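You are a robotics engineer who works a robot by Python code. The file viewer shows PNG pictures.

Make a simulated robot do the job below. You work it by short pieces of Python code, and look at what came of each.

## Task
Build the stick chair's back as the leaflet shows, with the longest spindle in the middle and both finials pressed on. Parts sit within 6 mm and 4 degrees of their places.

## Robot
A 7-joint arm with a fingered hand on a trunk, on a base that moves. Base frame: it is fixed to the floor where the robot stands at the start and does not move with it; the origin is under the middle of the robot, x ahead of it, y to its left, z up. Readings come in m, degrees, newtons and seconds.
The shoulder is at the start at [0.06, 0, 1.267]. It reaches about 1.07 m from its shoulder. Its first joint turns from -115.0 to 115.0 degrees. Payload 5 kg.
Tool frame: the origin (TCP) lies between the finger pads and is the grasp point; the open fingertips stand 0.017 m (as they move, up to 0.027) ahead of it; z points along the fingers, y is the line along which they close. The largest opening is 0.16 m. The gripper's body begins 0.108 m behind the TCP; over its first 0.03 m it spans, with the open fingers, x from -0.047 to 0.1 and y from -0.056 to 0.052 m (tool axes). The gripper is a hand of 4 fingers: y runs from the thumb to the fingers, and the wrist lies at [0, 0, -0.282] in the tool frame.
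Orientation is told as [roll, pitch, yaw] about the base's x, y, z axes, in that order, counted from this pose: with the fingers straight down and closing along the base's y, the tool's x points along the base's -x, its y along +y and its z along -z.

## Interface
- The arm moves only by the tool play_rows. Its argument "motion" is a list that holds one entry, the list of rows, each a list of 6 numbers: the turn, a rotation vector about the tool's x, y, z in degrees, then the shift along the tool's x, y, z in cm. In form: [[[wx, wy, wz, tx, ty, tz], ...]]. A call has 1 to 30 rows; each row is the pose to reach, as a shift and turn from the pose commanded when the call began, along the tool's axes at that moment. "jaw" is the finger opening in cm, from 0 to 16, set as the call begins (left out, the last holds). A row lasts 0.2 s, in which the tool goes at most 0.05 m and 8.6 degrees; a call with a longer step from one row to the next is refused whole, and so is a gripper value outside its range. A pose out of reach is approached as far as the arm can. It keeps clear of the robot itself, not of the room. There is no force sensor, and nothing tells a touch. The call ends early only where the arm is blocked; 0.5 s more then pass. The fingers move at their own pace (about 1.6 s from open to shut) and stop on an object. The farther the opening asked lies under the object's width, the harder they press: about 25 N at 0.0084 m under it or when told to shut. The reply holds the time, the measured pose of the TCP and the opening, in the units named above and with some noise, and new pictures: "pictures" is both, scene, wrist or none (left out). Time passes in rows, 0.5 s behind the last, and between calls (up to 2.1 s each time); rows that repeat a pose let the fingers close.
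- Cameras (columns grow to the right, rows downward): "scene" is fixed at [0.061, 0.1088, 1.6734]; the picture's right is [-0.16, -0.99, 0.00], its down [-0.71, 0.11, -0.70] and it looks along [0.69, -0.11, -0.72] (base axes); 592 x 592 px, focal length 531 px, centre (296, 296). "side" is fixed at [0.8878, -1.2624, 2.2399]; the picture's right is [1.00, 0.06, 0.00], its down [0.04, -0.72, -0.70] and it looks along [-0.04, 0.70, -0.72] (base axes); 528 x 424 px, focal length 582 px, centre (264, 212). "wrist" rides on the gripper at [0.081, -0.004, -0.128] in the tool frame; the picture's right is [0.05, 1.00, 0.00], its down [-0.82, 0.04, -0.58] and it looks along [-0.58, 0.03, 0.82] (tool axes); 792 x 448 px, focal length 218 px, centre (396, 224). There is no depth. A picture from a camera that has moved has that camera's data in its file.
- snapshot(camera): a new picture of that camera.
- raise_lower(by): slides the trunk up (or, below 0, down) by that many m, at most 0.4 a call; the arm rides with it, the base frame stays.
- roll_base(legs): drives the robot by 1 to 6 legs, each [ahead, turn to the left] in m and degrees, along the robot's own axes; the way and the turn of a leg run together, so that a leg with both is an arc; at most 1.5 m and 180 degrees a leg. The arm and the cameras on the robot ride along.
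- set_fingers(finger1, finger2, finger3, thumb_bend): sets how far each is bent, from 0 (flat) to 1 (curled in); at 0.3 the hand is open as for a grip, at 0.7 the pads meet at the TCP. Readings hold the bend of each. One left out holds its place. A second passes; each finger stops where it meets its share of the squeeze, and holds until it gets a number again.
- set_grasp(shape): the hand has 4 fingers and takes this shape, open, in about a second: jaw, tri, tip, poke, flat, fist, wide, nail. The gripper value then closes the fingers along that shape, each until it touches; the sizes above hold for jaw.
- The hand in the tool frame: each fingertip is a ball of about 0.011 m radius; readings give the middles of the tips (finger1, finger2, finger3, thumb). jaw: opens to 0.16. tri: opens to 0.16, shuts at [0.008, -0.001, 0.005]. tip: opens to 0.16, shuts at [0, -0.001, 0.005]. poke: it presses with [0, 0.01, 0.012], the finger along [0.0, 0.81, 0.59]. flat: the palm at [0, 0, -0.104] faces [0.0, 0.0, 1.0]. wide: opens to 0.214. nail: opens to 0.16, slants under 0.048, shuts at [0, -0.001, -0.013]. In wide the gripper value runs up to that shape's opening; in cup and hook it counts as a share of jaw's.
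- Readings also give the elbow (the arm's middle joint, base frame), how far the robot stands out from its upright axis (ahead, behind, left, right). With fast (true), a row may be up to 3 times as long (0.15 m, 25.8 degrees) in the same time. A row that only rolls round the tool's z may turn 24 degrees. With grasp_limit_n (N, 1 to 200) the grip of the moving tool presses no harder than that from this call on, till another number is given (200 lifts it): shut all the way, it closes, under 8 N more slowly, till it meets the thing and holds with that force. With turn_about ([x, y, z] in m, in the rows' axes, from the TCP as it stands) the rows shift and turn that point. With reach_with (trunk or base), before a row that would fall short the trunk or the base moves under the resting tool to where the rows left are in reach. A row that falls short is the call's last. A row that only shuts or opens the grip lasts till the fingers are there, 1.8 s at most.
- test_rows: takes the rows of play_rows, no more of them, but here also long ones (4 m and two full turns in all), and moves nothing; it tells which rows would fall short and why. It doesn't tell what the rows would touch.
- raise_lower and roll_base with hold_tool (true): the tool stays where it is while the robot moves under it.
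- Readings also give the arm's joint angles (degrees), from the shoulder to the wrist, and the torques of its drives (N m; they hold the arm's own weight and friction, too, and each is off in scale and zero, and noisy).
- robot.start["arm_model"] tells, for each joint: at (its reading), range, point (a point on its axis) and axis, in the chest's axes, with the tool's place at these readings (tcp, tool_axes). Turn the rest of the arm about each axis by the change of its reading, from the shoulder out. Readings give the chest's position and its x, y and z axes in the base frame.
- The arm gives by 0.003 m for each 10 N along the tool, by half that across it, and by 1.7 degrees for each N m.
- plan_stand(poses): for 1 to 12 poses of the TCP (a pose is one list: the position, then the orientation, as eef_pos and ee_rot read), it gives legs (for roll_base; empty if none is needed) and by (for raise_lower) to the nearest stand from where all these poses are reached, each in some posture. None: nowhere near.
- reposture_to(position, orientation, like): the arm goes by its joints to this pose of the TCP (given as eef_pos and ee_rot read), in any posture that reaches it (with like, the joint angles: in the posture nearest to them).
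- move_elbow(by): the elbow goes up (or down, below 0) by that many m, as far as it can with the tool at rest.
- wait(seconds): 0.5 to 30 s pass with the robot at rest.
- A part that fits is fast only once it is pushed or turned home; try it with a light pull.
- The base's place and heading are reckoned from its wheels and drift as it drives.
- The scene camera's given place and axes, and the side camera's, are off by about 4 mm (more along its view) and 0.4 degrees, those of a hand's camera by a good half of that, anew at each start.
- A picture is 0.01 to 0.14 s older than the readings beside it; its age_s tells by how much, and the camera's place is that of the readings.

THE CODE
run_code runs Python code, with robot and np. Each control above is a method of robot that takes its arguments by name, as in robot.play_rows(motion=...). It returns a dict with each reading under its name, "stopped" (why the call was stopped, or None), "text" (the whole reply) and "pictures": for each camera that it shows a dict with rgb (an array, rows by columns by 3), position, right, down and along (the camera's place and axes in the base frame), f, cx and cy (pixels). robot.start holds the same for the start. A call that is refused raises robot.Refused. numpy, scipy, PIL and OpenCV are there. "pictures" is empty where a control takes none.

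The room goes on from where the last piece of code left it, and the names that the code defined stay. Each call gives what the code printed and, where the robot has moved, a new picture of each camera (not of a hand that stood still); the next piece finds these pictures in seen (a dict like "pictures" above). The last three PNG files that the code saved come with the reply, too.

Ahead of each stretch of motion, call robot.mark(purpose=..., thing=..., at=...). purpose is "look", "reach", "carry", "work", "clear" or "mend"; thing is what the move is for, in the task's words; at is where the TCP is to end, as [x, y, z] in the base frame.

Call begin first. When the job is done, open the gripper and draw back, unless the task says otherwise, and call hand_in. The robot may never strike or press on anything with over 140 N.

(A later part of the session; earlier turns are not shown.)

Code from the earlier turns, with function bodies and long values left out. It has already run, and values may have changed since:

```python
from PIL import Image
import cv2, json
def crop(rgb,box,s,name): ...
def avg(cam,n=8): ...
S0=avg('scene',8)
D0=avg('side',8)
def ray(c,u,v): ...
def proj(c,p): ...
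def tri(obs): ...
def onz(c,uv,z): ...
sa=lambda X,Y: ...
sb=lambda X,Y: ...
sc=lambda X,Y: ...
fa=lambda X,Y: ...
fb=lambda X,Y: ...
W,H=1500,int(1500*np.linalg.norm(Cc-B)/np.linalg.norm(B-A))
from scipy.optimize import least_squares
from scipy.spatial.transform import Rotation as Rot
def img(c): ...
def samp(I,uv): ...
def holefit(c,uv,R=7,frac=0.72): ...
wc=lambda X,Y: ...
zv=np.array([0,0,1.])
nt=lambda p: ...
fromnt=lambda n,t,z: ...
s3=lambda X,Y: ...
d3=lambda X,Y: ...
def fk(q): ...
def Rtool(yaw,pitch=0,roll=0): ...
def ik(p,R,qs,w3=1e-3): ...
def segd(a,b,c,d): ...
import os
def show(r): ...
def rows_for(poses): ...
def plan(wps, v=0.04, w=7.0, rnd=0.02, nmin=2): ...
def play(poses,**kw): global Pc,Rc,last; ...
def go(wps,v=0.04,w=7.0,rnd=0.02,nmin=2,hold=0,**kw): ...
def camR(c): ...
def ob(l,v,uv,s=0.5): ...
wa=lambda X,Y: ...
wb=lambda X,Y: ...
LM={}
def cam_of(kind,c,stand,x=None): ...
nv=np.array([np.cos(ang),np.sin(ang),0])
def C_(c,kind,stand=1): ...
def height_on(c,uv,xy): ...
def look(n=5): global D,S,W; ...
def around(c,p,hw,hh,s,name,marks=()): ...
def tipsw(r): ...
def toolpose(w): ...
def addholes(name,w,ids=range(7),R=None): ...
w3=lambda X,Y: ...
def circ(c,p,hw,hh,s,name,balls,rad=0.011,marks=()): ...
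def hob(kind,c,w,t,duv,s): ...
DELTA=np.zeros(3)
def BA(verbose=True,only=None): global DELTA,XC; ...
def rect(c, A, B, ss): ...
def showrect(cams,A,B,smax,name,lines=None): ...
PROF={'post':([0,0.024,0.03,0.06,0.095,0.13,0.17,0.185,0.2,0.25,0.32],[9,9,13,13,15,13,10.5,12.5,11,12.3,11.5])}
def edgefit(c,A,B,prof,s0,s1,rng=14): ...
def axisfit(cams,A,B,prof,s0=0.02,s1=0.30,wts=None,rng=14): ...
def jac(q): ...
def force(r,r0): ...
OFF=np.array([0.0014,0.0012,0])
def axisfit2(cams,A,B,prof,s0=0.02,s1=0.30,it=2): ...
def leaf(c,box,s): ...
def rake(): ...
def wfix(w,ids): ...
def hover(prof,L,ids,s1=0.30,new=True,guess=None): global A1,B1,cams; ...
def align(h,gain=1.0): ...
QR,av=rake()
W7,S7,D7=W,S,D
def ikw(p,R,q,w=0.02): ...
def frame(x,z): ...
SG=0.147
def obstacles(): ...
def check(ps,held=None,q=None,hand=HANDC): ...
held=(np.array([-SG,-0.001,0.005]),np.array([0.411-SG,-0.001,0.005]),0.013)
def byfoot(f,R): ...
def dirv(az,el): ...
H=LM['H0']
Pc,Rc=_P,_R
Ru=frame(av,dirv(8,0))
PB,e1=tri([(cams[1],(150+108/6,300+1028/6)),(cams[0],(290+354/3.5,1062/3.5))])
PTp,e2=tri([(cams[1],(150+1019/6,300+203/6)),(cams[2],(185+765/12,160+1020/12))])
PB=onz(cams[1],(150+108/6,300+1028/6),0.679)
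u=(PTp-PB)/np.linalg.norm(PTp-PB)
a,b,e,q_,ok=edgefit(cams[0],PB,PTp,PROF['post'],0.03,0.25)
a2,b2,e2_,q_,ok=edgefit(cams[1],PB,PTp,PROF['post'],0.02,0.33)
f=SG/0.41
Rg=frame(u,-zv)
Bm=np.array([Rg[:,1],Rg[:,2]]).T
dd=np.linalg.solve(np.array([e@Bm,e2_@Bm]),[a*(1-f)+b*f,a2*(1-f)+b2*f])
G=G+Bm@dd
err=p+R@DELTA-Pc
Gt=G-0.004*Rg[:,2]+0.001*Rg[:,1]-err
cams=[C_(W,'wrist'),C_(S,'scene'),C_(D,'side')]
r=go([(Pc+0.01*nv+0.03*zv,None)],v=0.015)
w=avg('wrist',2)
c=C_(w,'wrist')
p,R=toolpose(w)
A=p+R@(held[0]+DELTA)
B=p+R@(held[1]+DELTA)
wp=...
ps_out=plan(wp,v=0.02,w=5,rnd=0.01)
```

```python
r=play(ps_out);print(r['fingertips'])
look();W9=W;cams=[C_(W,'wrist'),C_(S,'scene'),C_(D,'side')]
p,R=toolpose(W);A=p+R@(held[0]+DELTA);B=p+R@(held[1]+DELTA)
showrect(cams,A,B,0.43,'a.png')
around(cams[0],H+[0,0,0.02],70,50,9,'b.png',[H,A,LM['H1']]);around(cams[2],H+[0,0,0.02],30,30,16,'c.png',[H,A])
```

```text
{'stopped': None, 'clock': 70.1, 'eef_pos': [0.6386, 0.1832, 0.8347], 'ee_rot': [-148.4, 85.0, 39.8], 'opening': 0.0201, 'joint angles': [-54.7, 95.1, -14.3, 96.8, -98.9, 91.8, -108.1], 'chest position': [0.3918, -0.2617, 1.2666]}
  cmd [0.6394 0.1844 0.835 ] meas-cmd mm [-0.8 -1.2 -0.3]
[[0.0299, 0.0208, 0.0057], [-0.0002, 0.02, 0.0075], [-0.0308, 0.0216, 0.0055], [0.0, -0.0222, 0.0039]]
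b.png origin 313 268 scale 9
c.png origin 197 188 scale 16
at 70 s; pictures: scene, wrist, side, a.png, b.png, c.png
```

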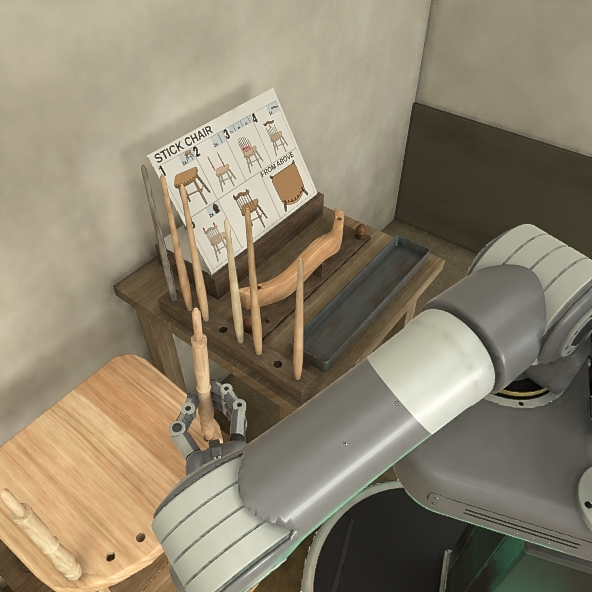

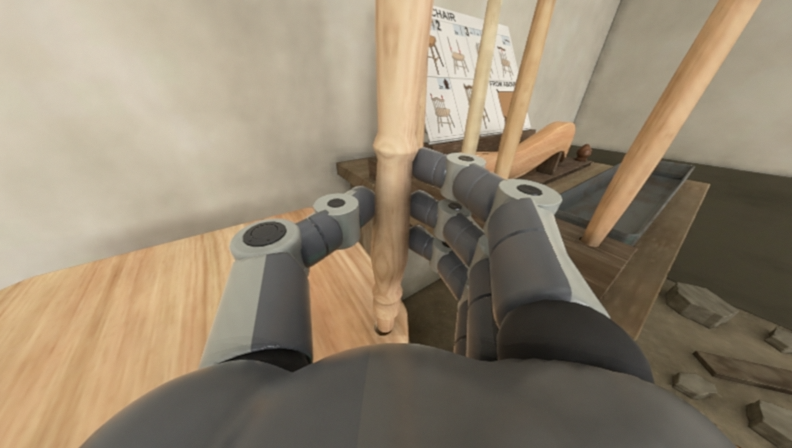

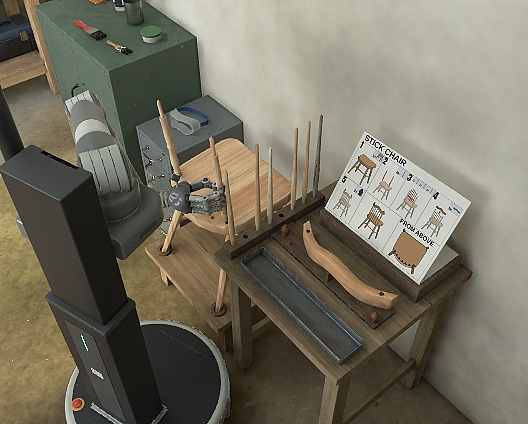

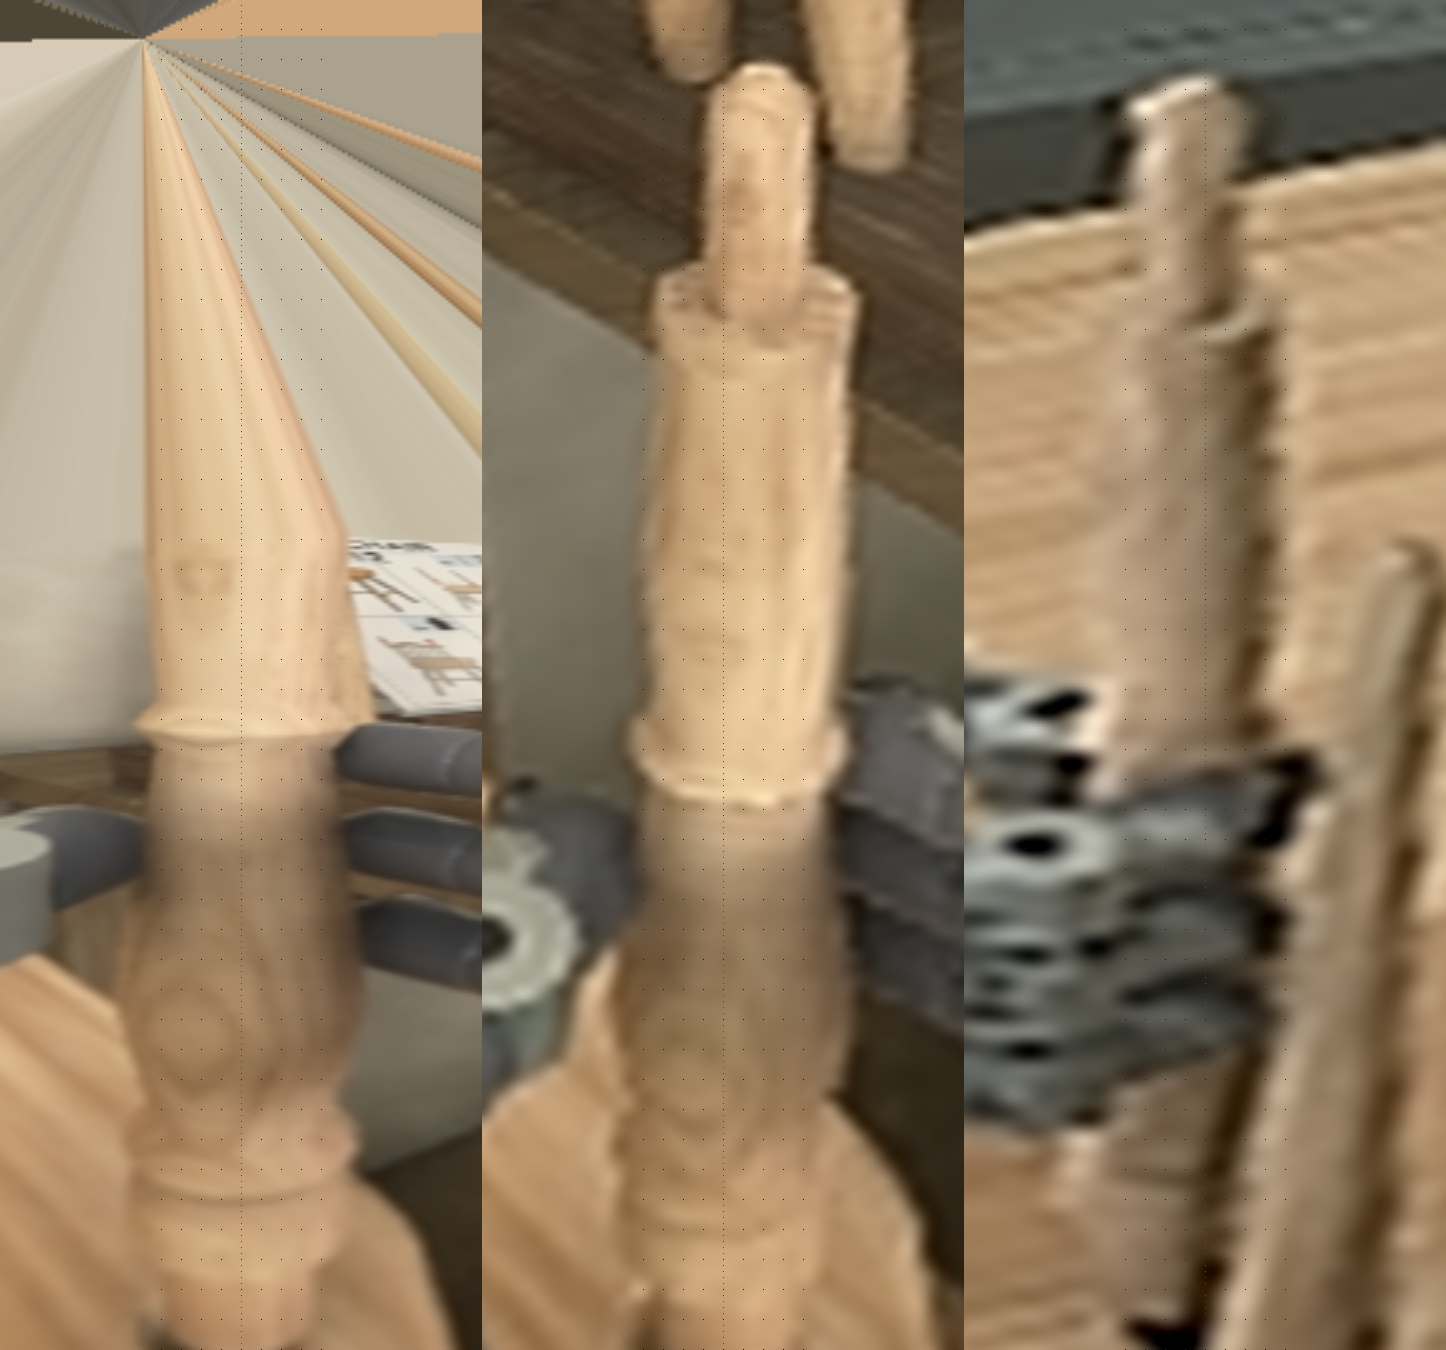

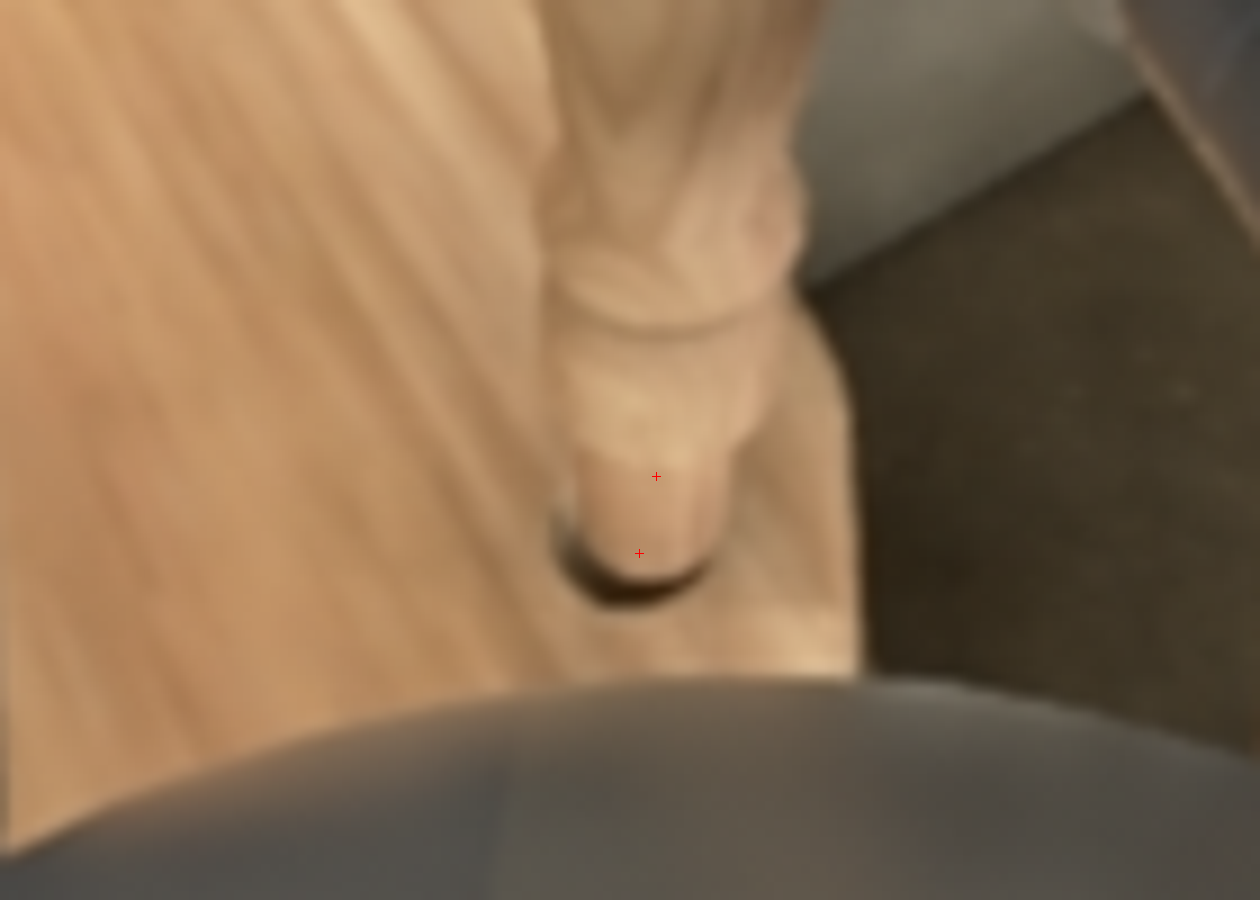

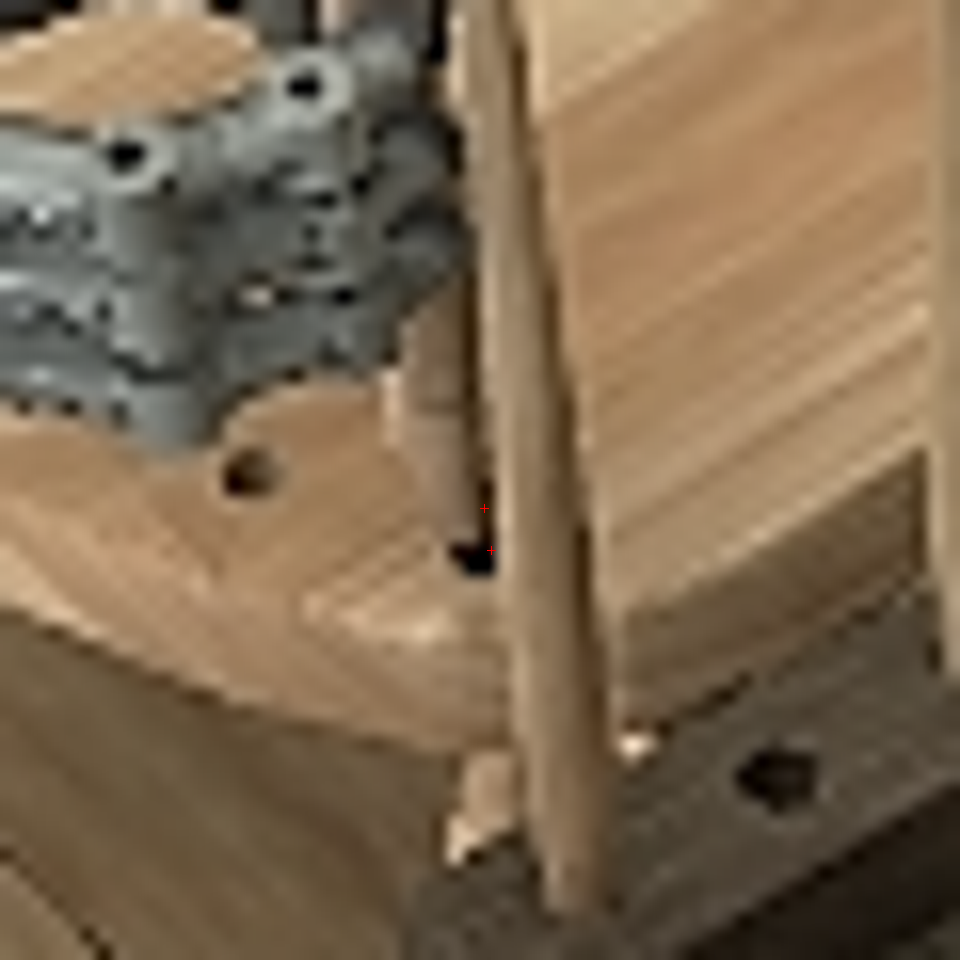

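```python
def fixto(c,p,uv):
    def mk(x):
        q=dict(c);R=camR(c)@Rot.from_rotvec([x[0],x[1],0]).as_matrix();q.update(right=R[:,0],down=R[:,1],along=R[:,2]);return q
    return mk(least_squares(lambda x:proj(mk(x),p)-uv,[0,0]).x)
def ring(p,a,r_,n=36):
    e1=np.cross(a,[1,0,0]);e1/=np.linalg.norm(e1);e2=np.cross(a,e1);t=np.linspace(0,2*np.pi,n,endpoint=False)[:,None];return p+r_*(np.cos(t)*e1+np.sin(t)*e2)
def dots(c,p,hw,hh,s,name,pts,cols=((255,0,0),(0,0,255),(0,255,0),(255,0,255))):
    u,v=proj(c,p);o=np.array([int(u-hw),int(v-hh)])
    a=np.array(Image.fromarray(c['rgb']).crop((o[0],o[1],o[0]+2*hw,o[1]+2*hh)).resize((int(2*hw*s),int(2*hh*s)),Image.BICUBIC))
    for k,P_ in enumerate(pts):
        for q in (proj(c,P_)-o)*s: cv2.circle(a,(int(q[0]),int(q[1])),1,cols[k%4],-1)
    print(name,o,s);Image.fromarray(a).save(name)
cw=fixto(cams[0],H,np.array([313+632/9,268+531/9]))
A1=A-0.006*R[:,2]-0.002*R[:,0];B1=B-0.002*R[:,2]-0.002*R[:,0]+0.0045*R[:,1]
for j,c in enumerate([cw,cams[1],cams[2]]):print(edgefit(c,A1,B1,PROF['post'],*[(0.02,0.25),(0.03,0.33),(0.2,0.33)][j]))
a=(B1-A1)/np.linalg.norm(B1-A1)
rg=[ring(H,zv,0.0104),ring(A1,a,0.007),ring(A1+0.031*a,a,0.013)]
dots(cw,H+[0,0,0.02],35,30,16,'a.png',rg);dots(cams[2],H+[0,0,0.02],18,18,28,'b.png',rg);dots(cams[1],H+[0,0,0.02],22,22,22,'c.png',rg)
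d=A1-H;print('tip off',(1000*R.T@(d-av*d[2]/av[2])).round(1),d[2])
```

```text
(np.float64(-0.00025), -0.00075, array([ 0.112 , -0.992 , -0.0583]), np.float64(0.6218139759050374), np.float64(1.0))
(np.float64(-0.00075), 0.00025, array([ 0.0528, -0.9967, -0.0621]), np.float64(0.6494106503789294), np.float64(1.0))
(np.float64(0.00025), 0.00125, array([0.9659, 0.2484, 0.0732]), np.float64(0.48347838137642696), np.float64(1.0))
a.png [347 285] 16
b.png [209 200] 28
c.png [185 410] 22
tip off [ 0.5  1.6 -5.5] 0.01412199570529915
at 70 s; pictures: a.png, b.png, c.png
```

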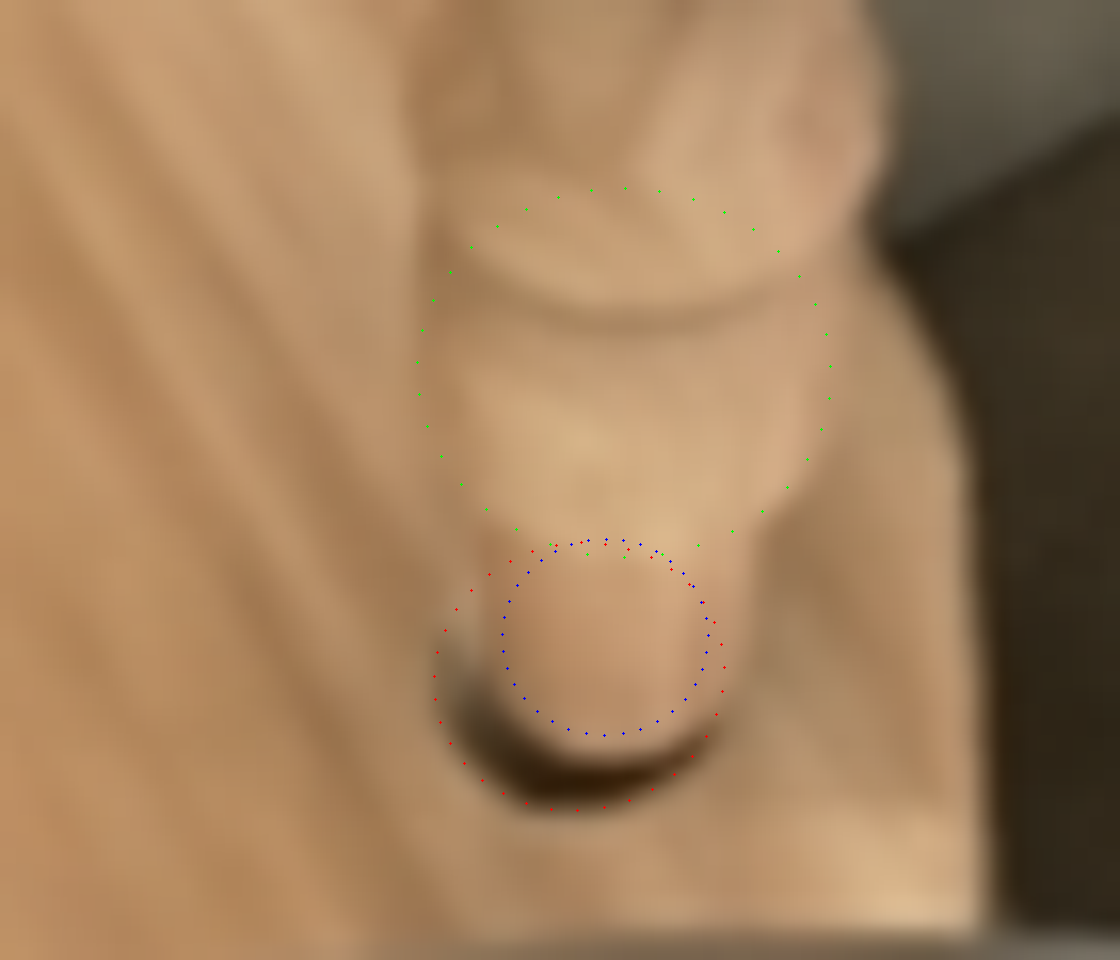

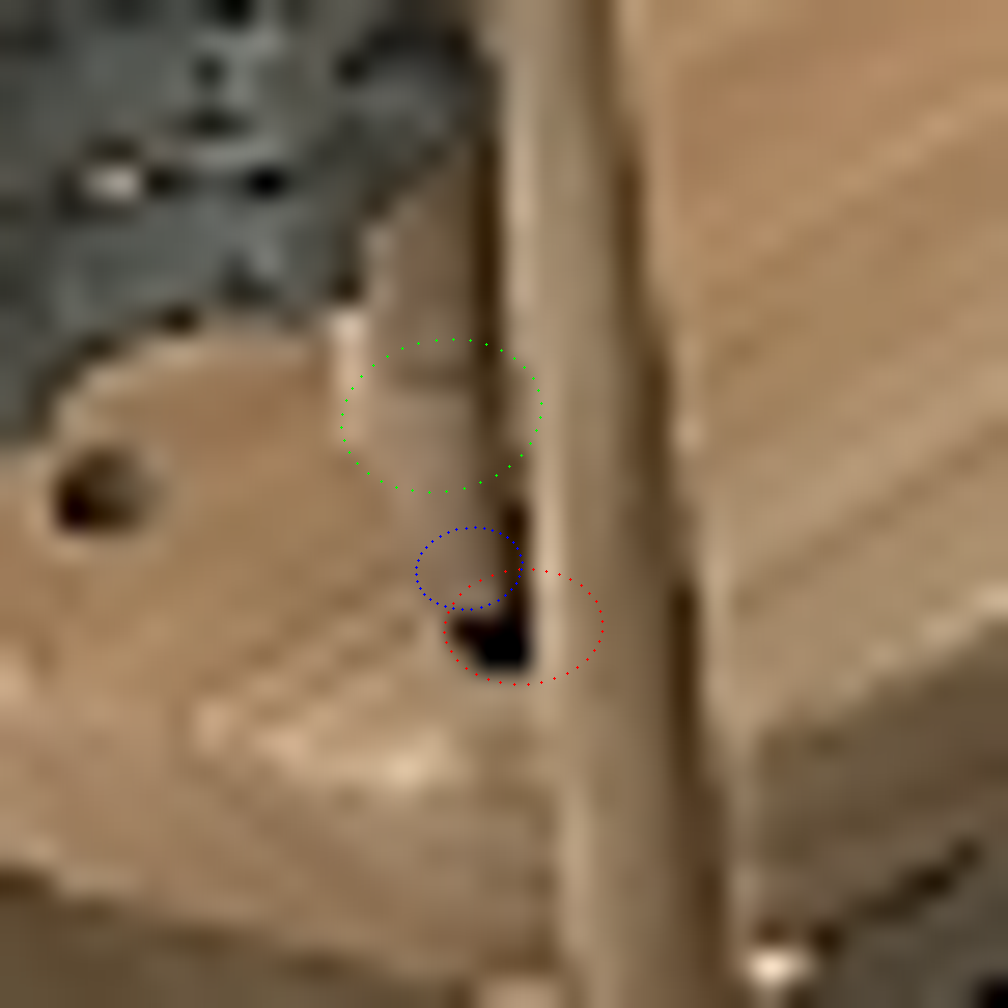

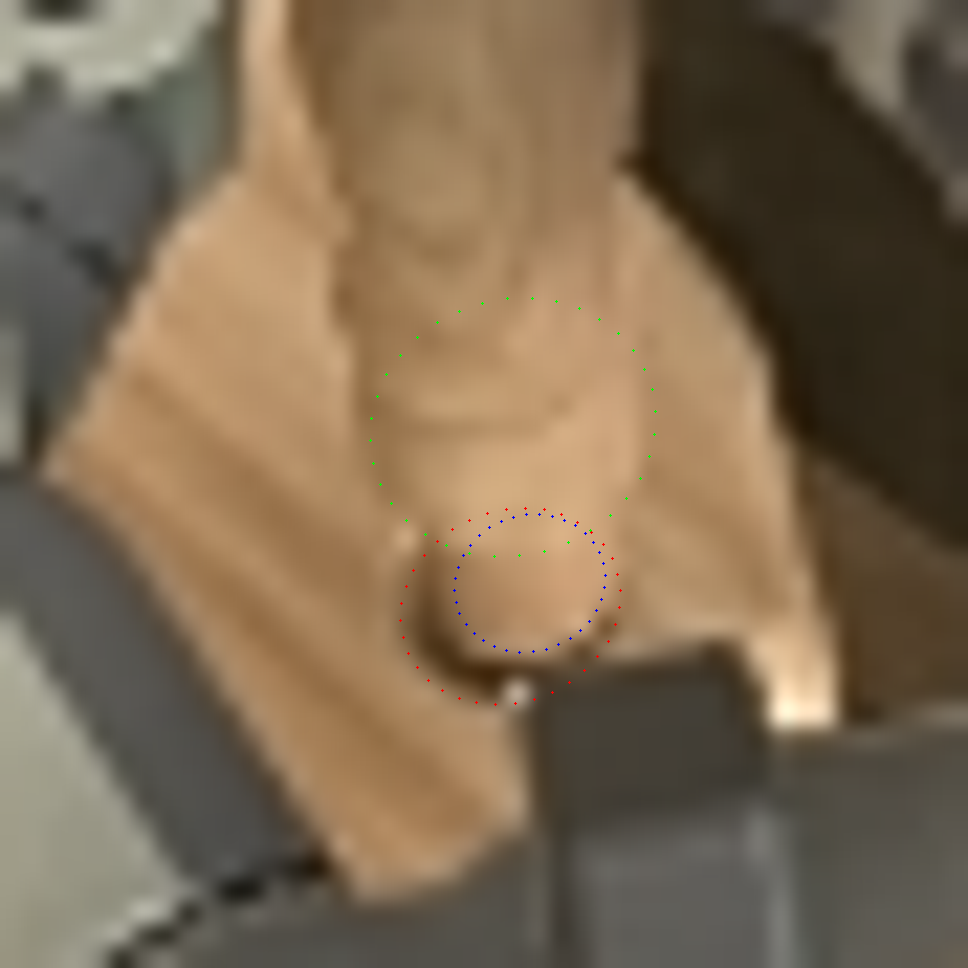

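```python
A1=A1-0.0003*R[:,1]-0.0003*R[:,2]
print('lean',np.degrees(np.arctan(nt(a)[:2]/a[2])))
p,R2,A,B=align(0.002,1.0)
Ah=R.T@(A1-toolpose(W)[0]);Bh=R.T@(B1-toolpose(W)[0])
r0=go([(p,R2)],v=0.006,w=1,nmin=3)
look();cams=[C_(W,'wrist'),C_(S,'scene'),C_(D,'side')];p,R=toolpose(W);A1=p+R@Ah;B1=p+R@Bh;a=(B1-A1)/np.linalg.norm(B1-A1)
dw=camR(C_(W9,'wrist')).T@camR(cw)
def withfix(c):
    q=dict(c);R_=camR(c)@dw;q.update(right=R_[:,0],down=R_[:,1],along=R_[:,2]);return q
cw2=withfix(cams[0])
rg=[ring(H,zv,0.0104),ring(A1,a,0.008),ring(A1+0.031*a,a,0.013)]
dots(cw2,H+[0,0,0.02],35,30,16,'a.png',rg);dots(cams[2],H+[0,0,0.02],18,18,28,'b.png',rg);dots(cams[1],H+[0,0,0.02],22,22,22,'c.png',rg)
d=A1-H;print('tip off',(1000*R.T@(d-av*d[2]/av[2])).round(1),d[2],r0['fingertips'])
```

```text
lean [-5.0162  0.422 ]
{'stopped': None, 'clock': 71.4, 'eef_pos': [0.6446, 0.1869, 0.8233], 'ee_rot': [-147.5, 85.0, 40.5], 'opening': 0.0201, 'joint angles': [-54.0, 96.9, -14.8, 94.3, -98.9, 91.4, -108.5], 'chest position': [0.3918, -0.2616, 1.2666]}
  cmd [0.645  0.1882 0.8229] meas-cmd mm [-0.4 -1.3  0.4]
a.png [351 284] 16
b.png [209 200] 28
c.png [185 410] 22
tip off [-0.1 -2.  -0.4] 0.002244567905467454 [[0.0299, 0.0208, 0.0057], [-0.0002, 0.02, 0.0075], [-0.0308, 0.0216, 0.0055], [0.0, -0.0222, 0.0039]]
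at 71 s; pictures: scene, wrist, side, a.png, b.png, c.png
```

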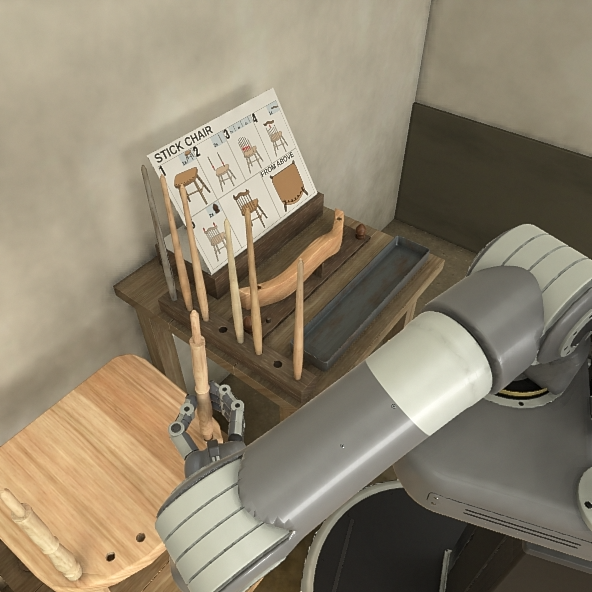

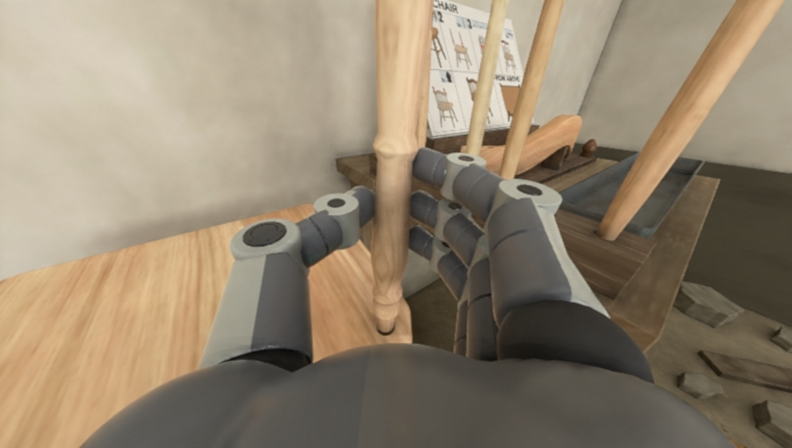

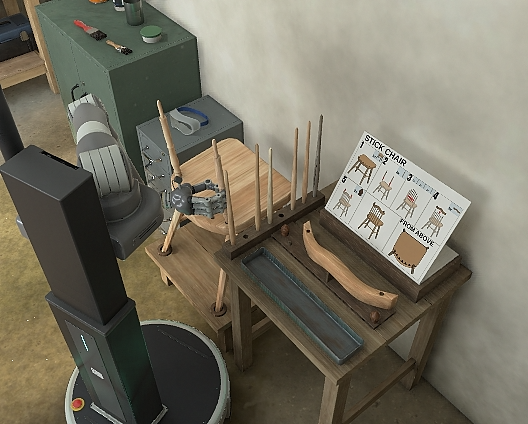

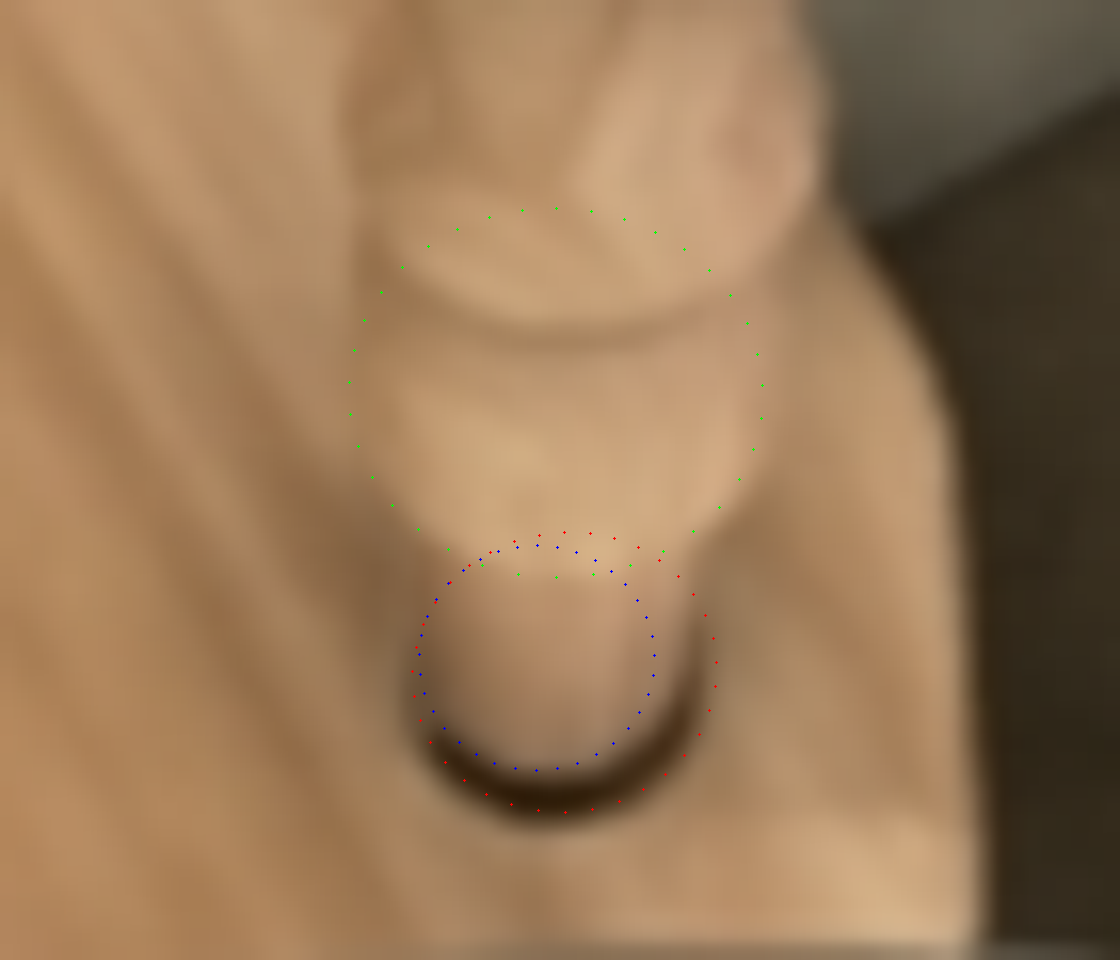

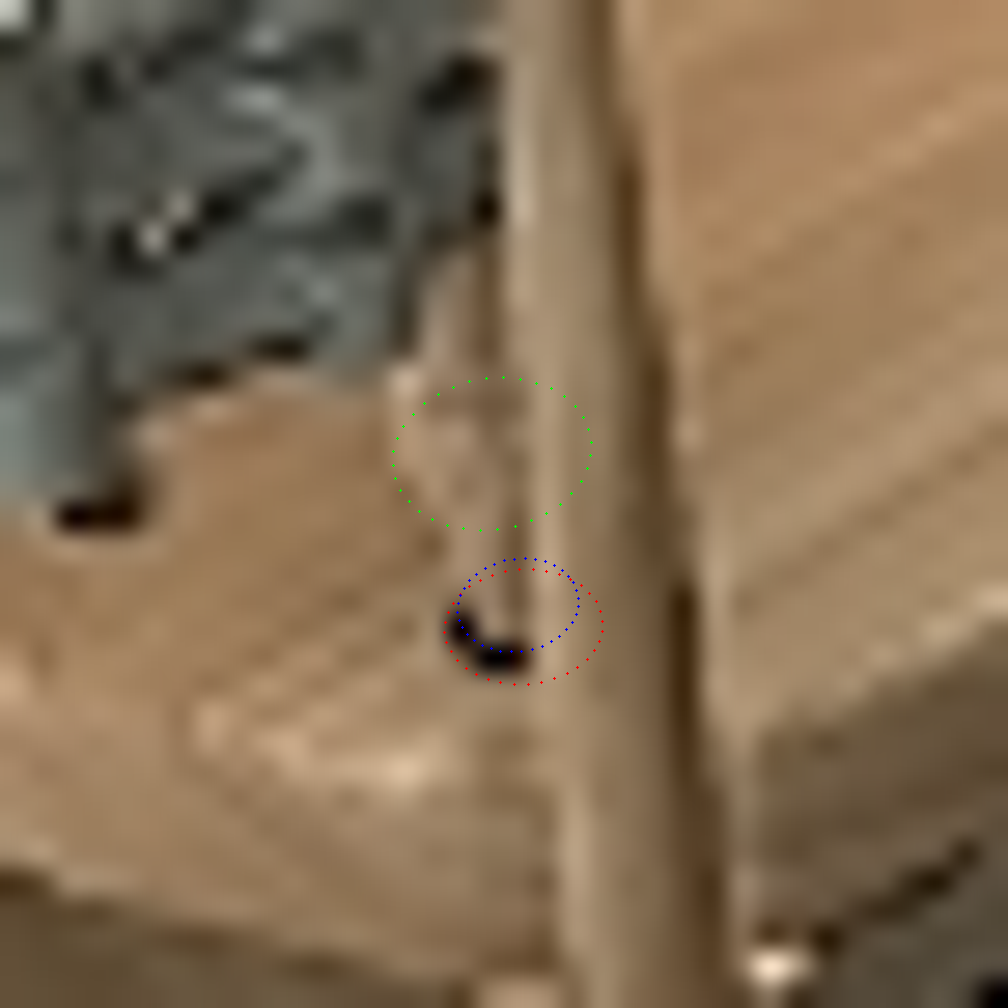

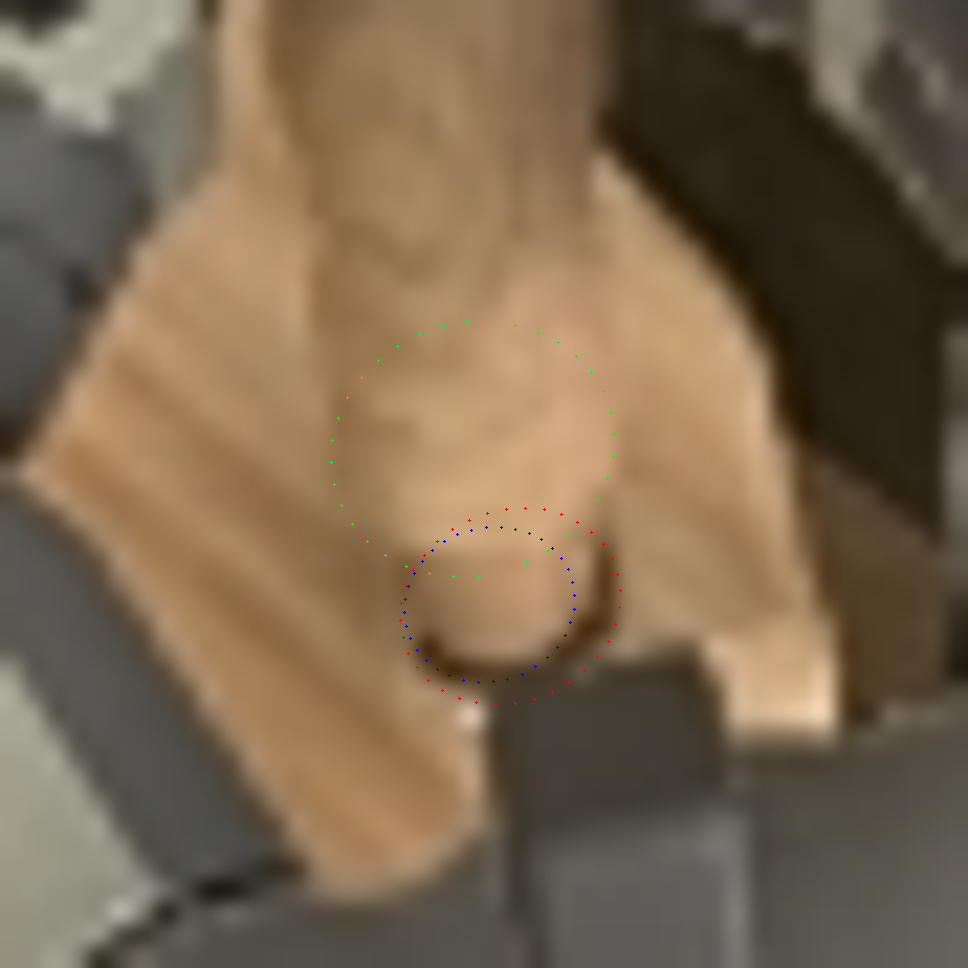

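```python
p=Pc+0.0013*Rc[:,1]-0.0003*Rc[:,2]
r=play([(p,Rc),(p-0.003*av,Rc),(p-0.006*av,Rc),(p-0.008*av,Rc)]);F=force(r,r0);print(F,r['fingertips'])
look(3);cams=[C_(W,'wrist'),C_(S,'scene'),C_(D,'side')];p,R=toolpose(W);A1=p+R@Ah;B1=p+R@Bh;a=(B1-A1)/np.linalg.norm(B1-A1)
rg=[ring(H,zv,0.0104),ring(A1+0.031*a,a,0.013)]
dots(withfix(cams[0]),H+[0,0,0.02],35,30,16,'a.png',rg);dots(cams[1],H+[0,0,0.02],22,22,22,'c.png',rg)
d=A1-H;print('tip off',(1000*R.T@(d-av*d[2]/av[2])).round(1),d[2])
```

```text
{'stopped': None, 'clock': 72.5, 'eef_pos': [0.6437, 0.1868, 0.8137], 'ee_rot': [-147.0, 85.0, 41.2], 'opening': 0.0201, 'joint angles': [-53.4, 97.8, -14.3, 93.2, -99.5, 92.2, -108.7], 'chest position': [0.3919, -0.2628, 1.2667]}
  cmd [0.6453 0.1873 0.8148] meas-cmd mm [-1.6 -0.5 -1.1]
(array([ 2.1,  0.1, -1.1]), array([-0. , -0.1,  0.1,  0.4, -0.3, -0.3, -0. ])) [[0.0299, 0.0208, 0.0057], [0.0, 0.0206, 0.0051], [-0.0297, 0.0211, 0.006], [0.0, -0.0222, 0.0039]]
a.png [349 279] 16
c.png [185 410] 22
tip off [ 0.   0.3 -0.2] -0.0054959562104213155
at 73 s; pictures: scene, wrist, side, a.png, c.png
```

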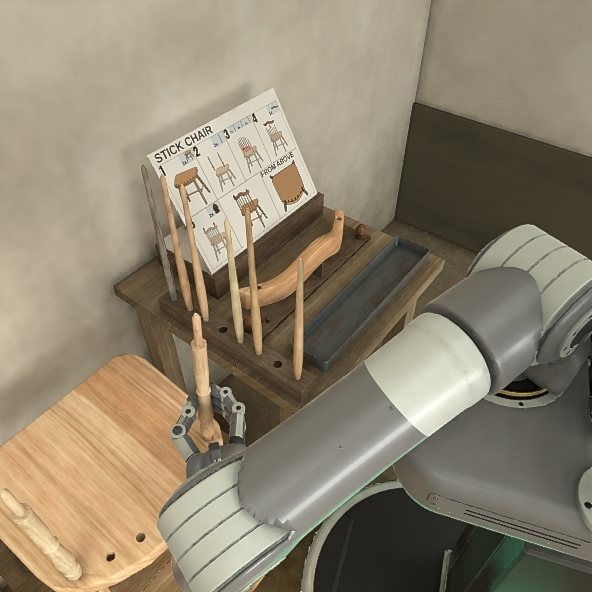

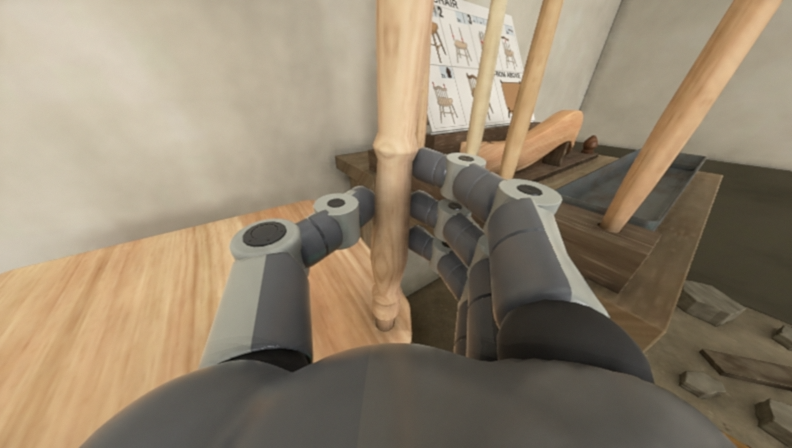

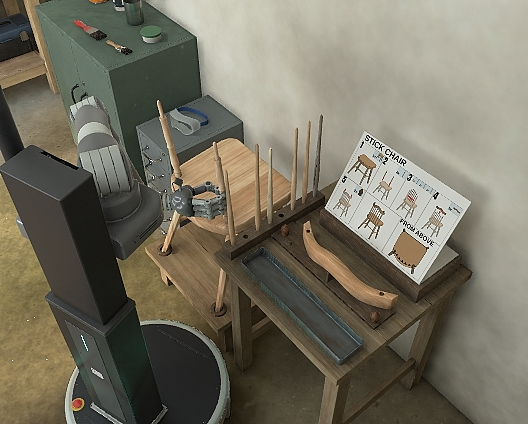

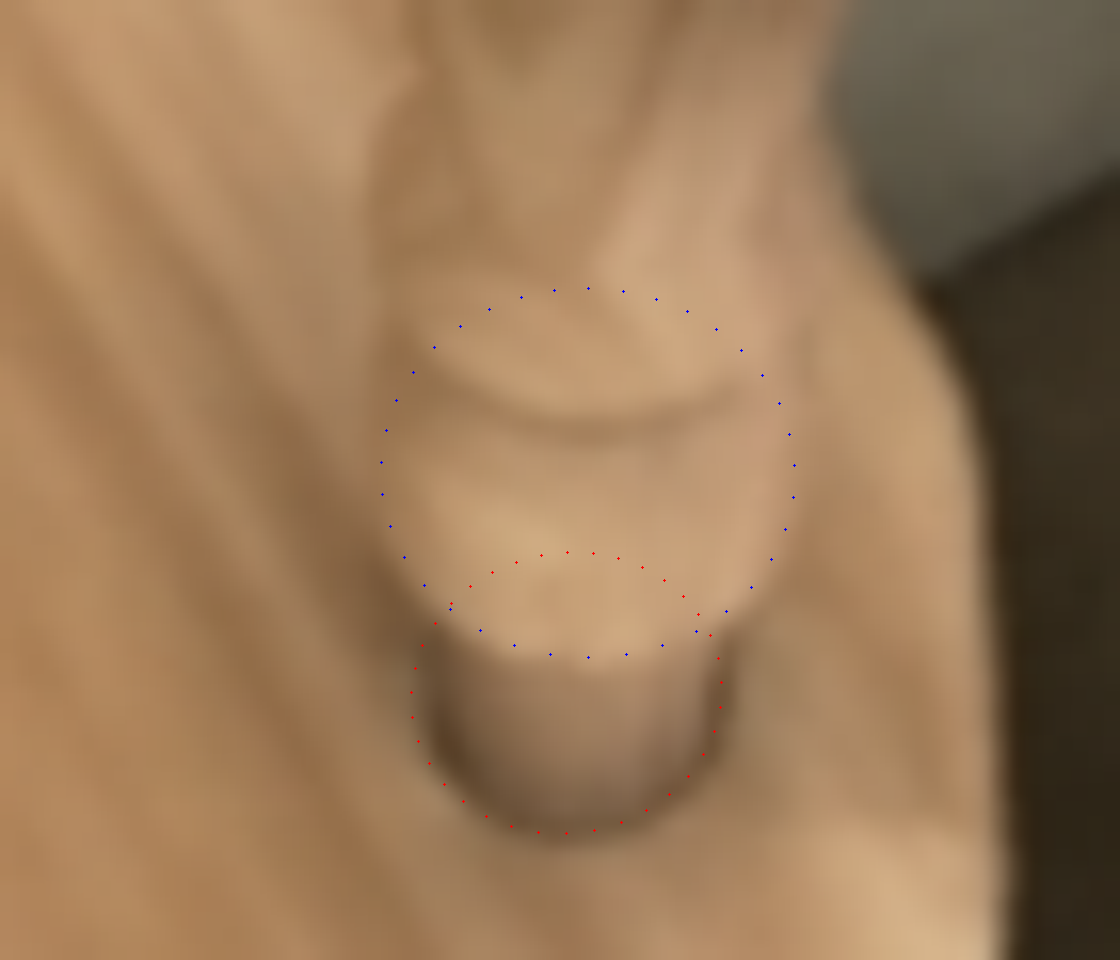

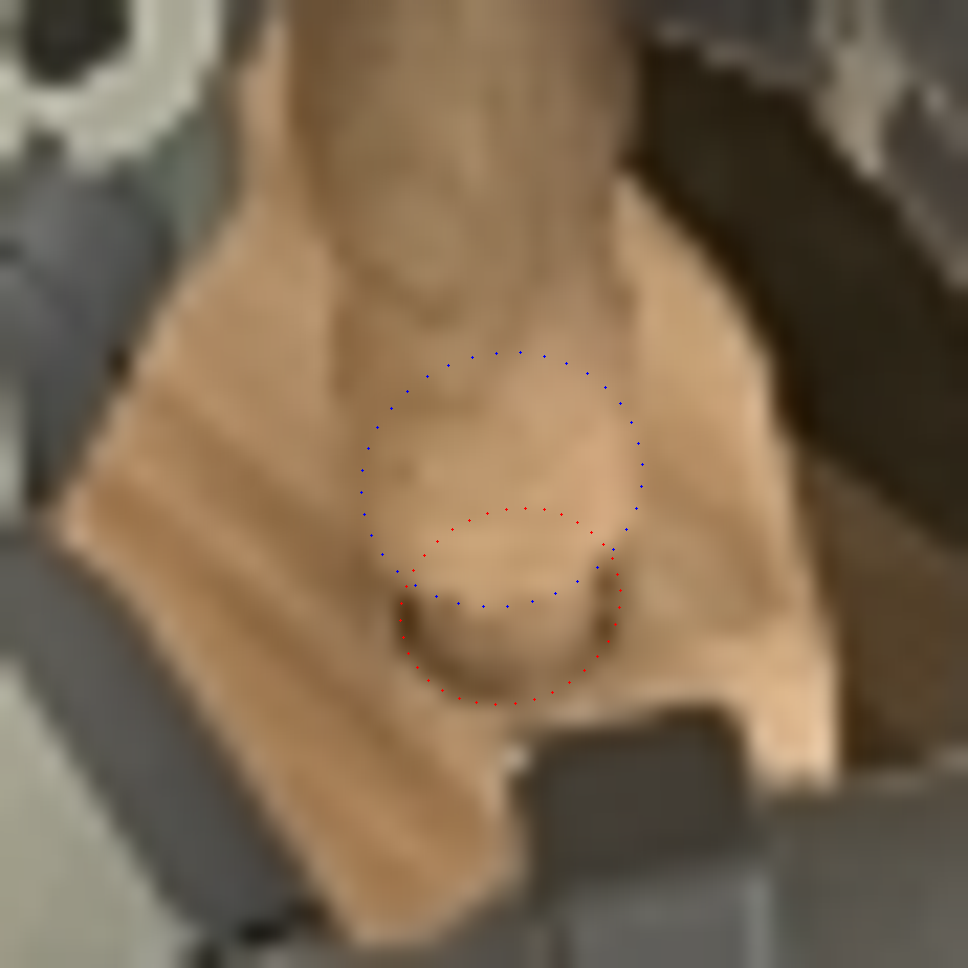

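```python
r=play([(Pc-z*av,Rc) for z in (0.004,0.010,0.016,0.020,0.023)]);print(force(r,r0),r['fingertips'])
look(3);cams=[C_(W,'wrist'),C_(S,'scene'),C_(D,'side')];p,R=toolpose(W);A1=p+R@Ah;B1=p+R@Bh;a=(B1-A1)/np.linalg.norm(B1-A1)
dots(withfix(cams[0]),H+[0,0,0.02],35,30,16,'a.png',[ring(H,zv,0.0104),ring(A1+0.031*a,a,0.013)]);print((A1-H)[2])
def ontool(c,uv,x):
    o,d=ray(c,*uv);o=R.T@(o-p)-DELTA;d=R.T@d;return (o+d*(x-o[0])/d[0]).round(4)
print('thumb DIP,PIP',ontool(cams[0],(335,202),0.013),ontool(cams[0],(263,235),0.014),'f1',ontool(cams[0],(463,158),0.042),ontool(cams[0],(525,188),0.043),'f2',ontool(cams[0],(452,205),0.012))
# spindle profile
cs0=[C_(S0,'scene'),C_(D0,'side'),C_(S7,'scene')]
ims=[]
for k,c in (('S6',cs0[0]),('S5',cs0[0]),('S2',cs0[0]),('G',cs0[0])):
    showrect([c],np.r_[LM[k][:2],0.746],np.r_[LM[k][:2],1.1],0.42,'t.png');ims.append(np.array(Image.open('t.png'))[:,60:-60])
Image.fromarray(np.concatenate(ims,1)).save('b.png');os.remove('t.png')
crop(D7['rgb'],(60,140,200,290),6,'c.png')
```

```text
{'stopped': None, 'clock': 73.9, 'eef_pos': [0.6459, 0.1887, 0.7917], 'ee_rot': [-149.3, 85.2, 39.0], 'opening': 0.0201, 'joint angles': [-53.1, 101.2, -14.4, 88.9, -98.9, 92.4, -110.0], 'chest position': [0.3918, -0.2628, 1.2668]}
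  cmd [0.6468 0.1887 0.7919] meas-cmd mm [-0.9  0.  -0.2]
(array([ 1.2, -0.6,  1.1]), array([ 0.1, -0. ,  0. , -0. , -0.1,  0.1, -0.1])) [[0.0299, 0.0208, 0.0057], [0.0, 0.0206, 0.0051], [-0.0297, 0.0211, 0.006], [0.0, -0.0222, 0.0039]]
a.png [349 265] 16
-0.02878228996420007
thumb DIP,PIP [ 0.013  -0.0353 -0.016 ] [ 0.014  -0.0601 -0.0508] f1 [ 0.042  0.036 -0.012] [ 0.043   0.0515 -0.0494] f2 [ 0.012   0.0363 -0.0112]
at 74 s; pictures: scene, wrist, side, a.png, b.png, c.png
```

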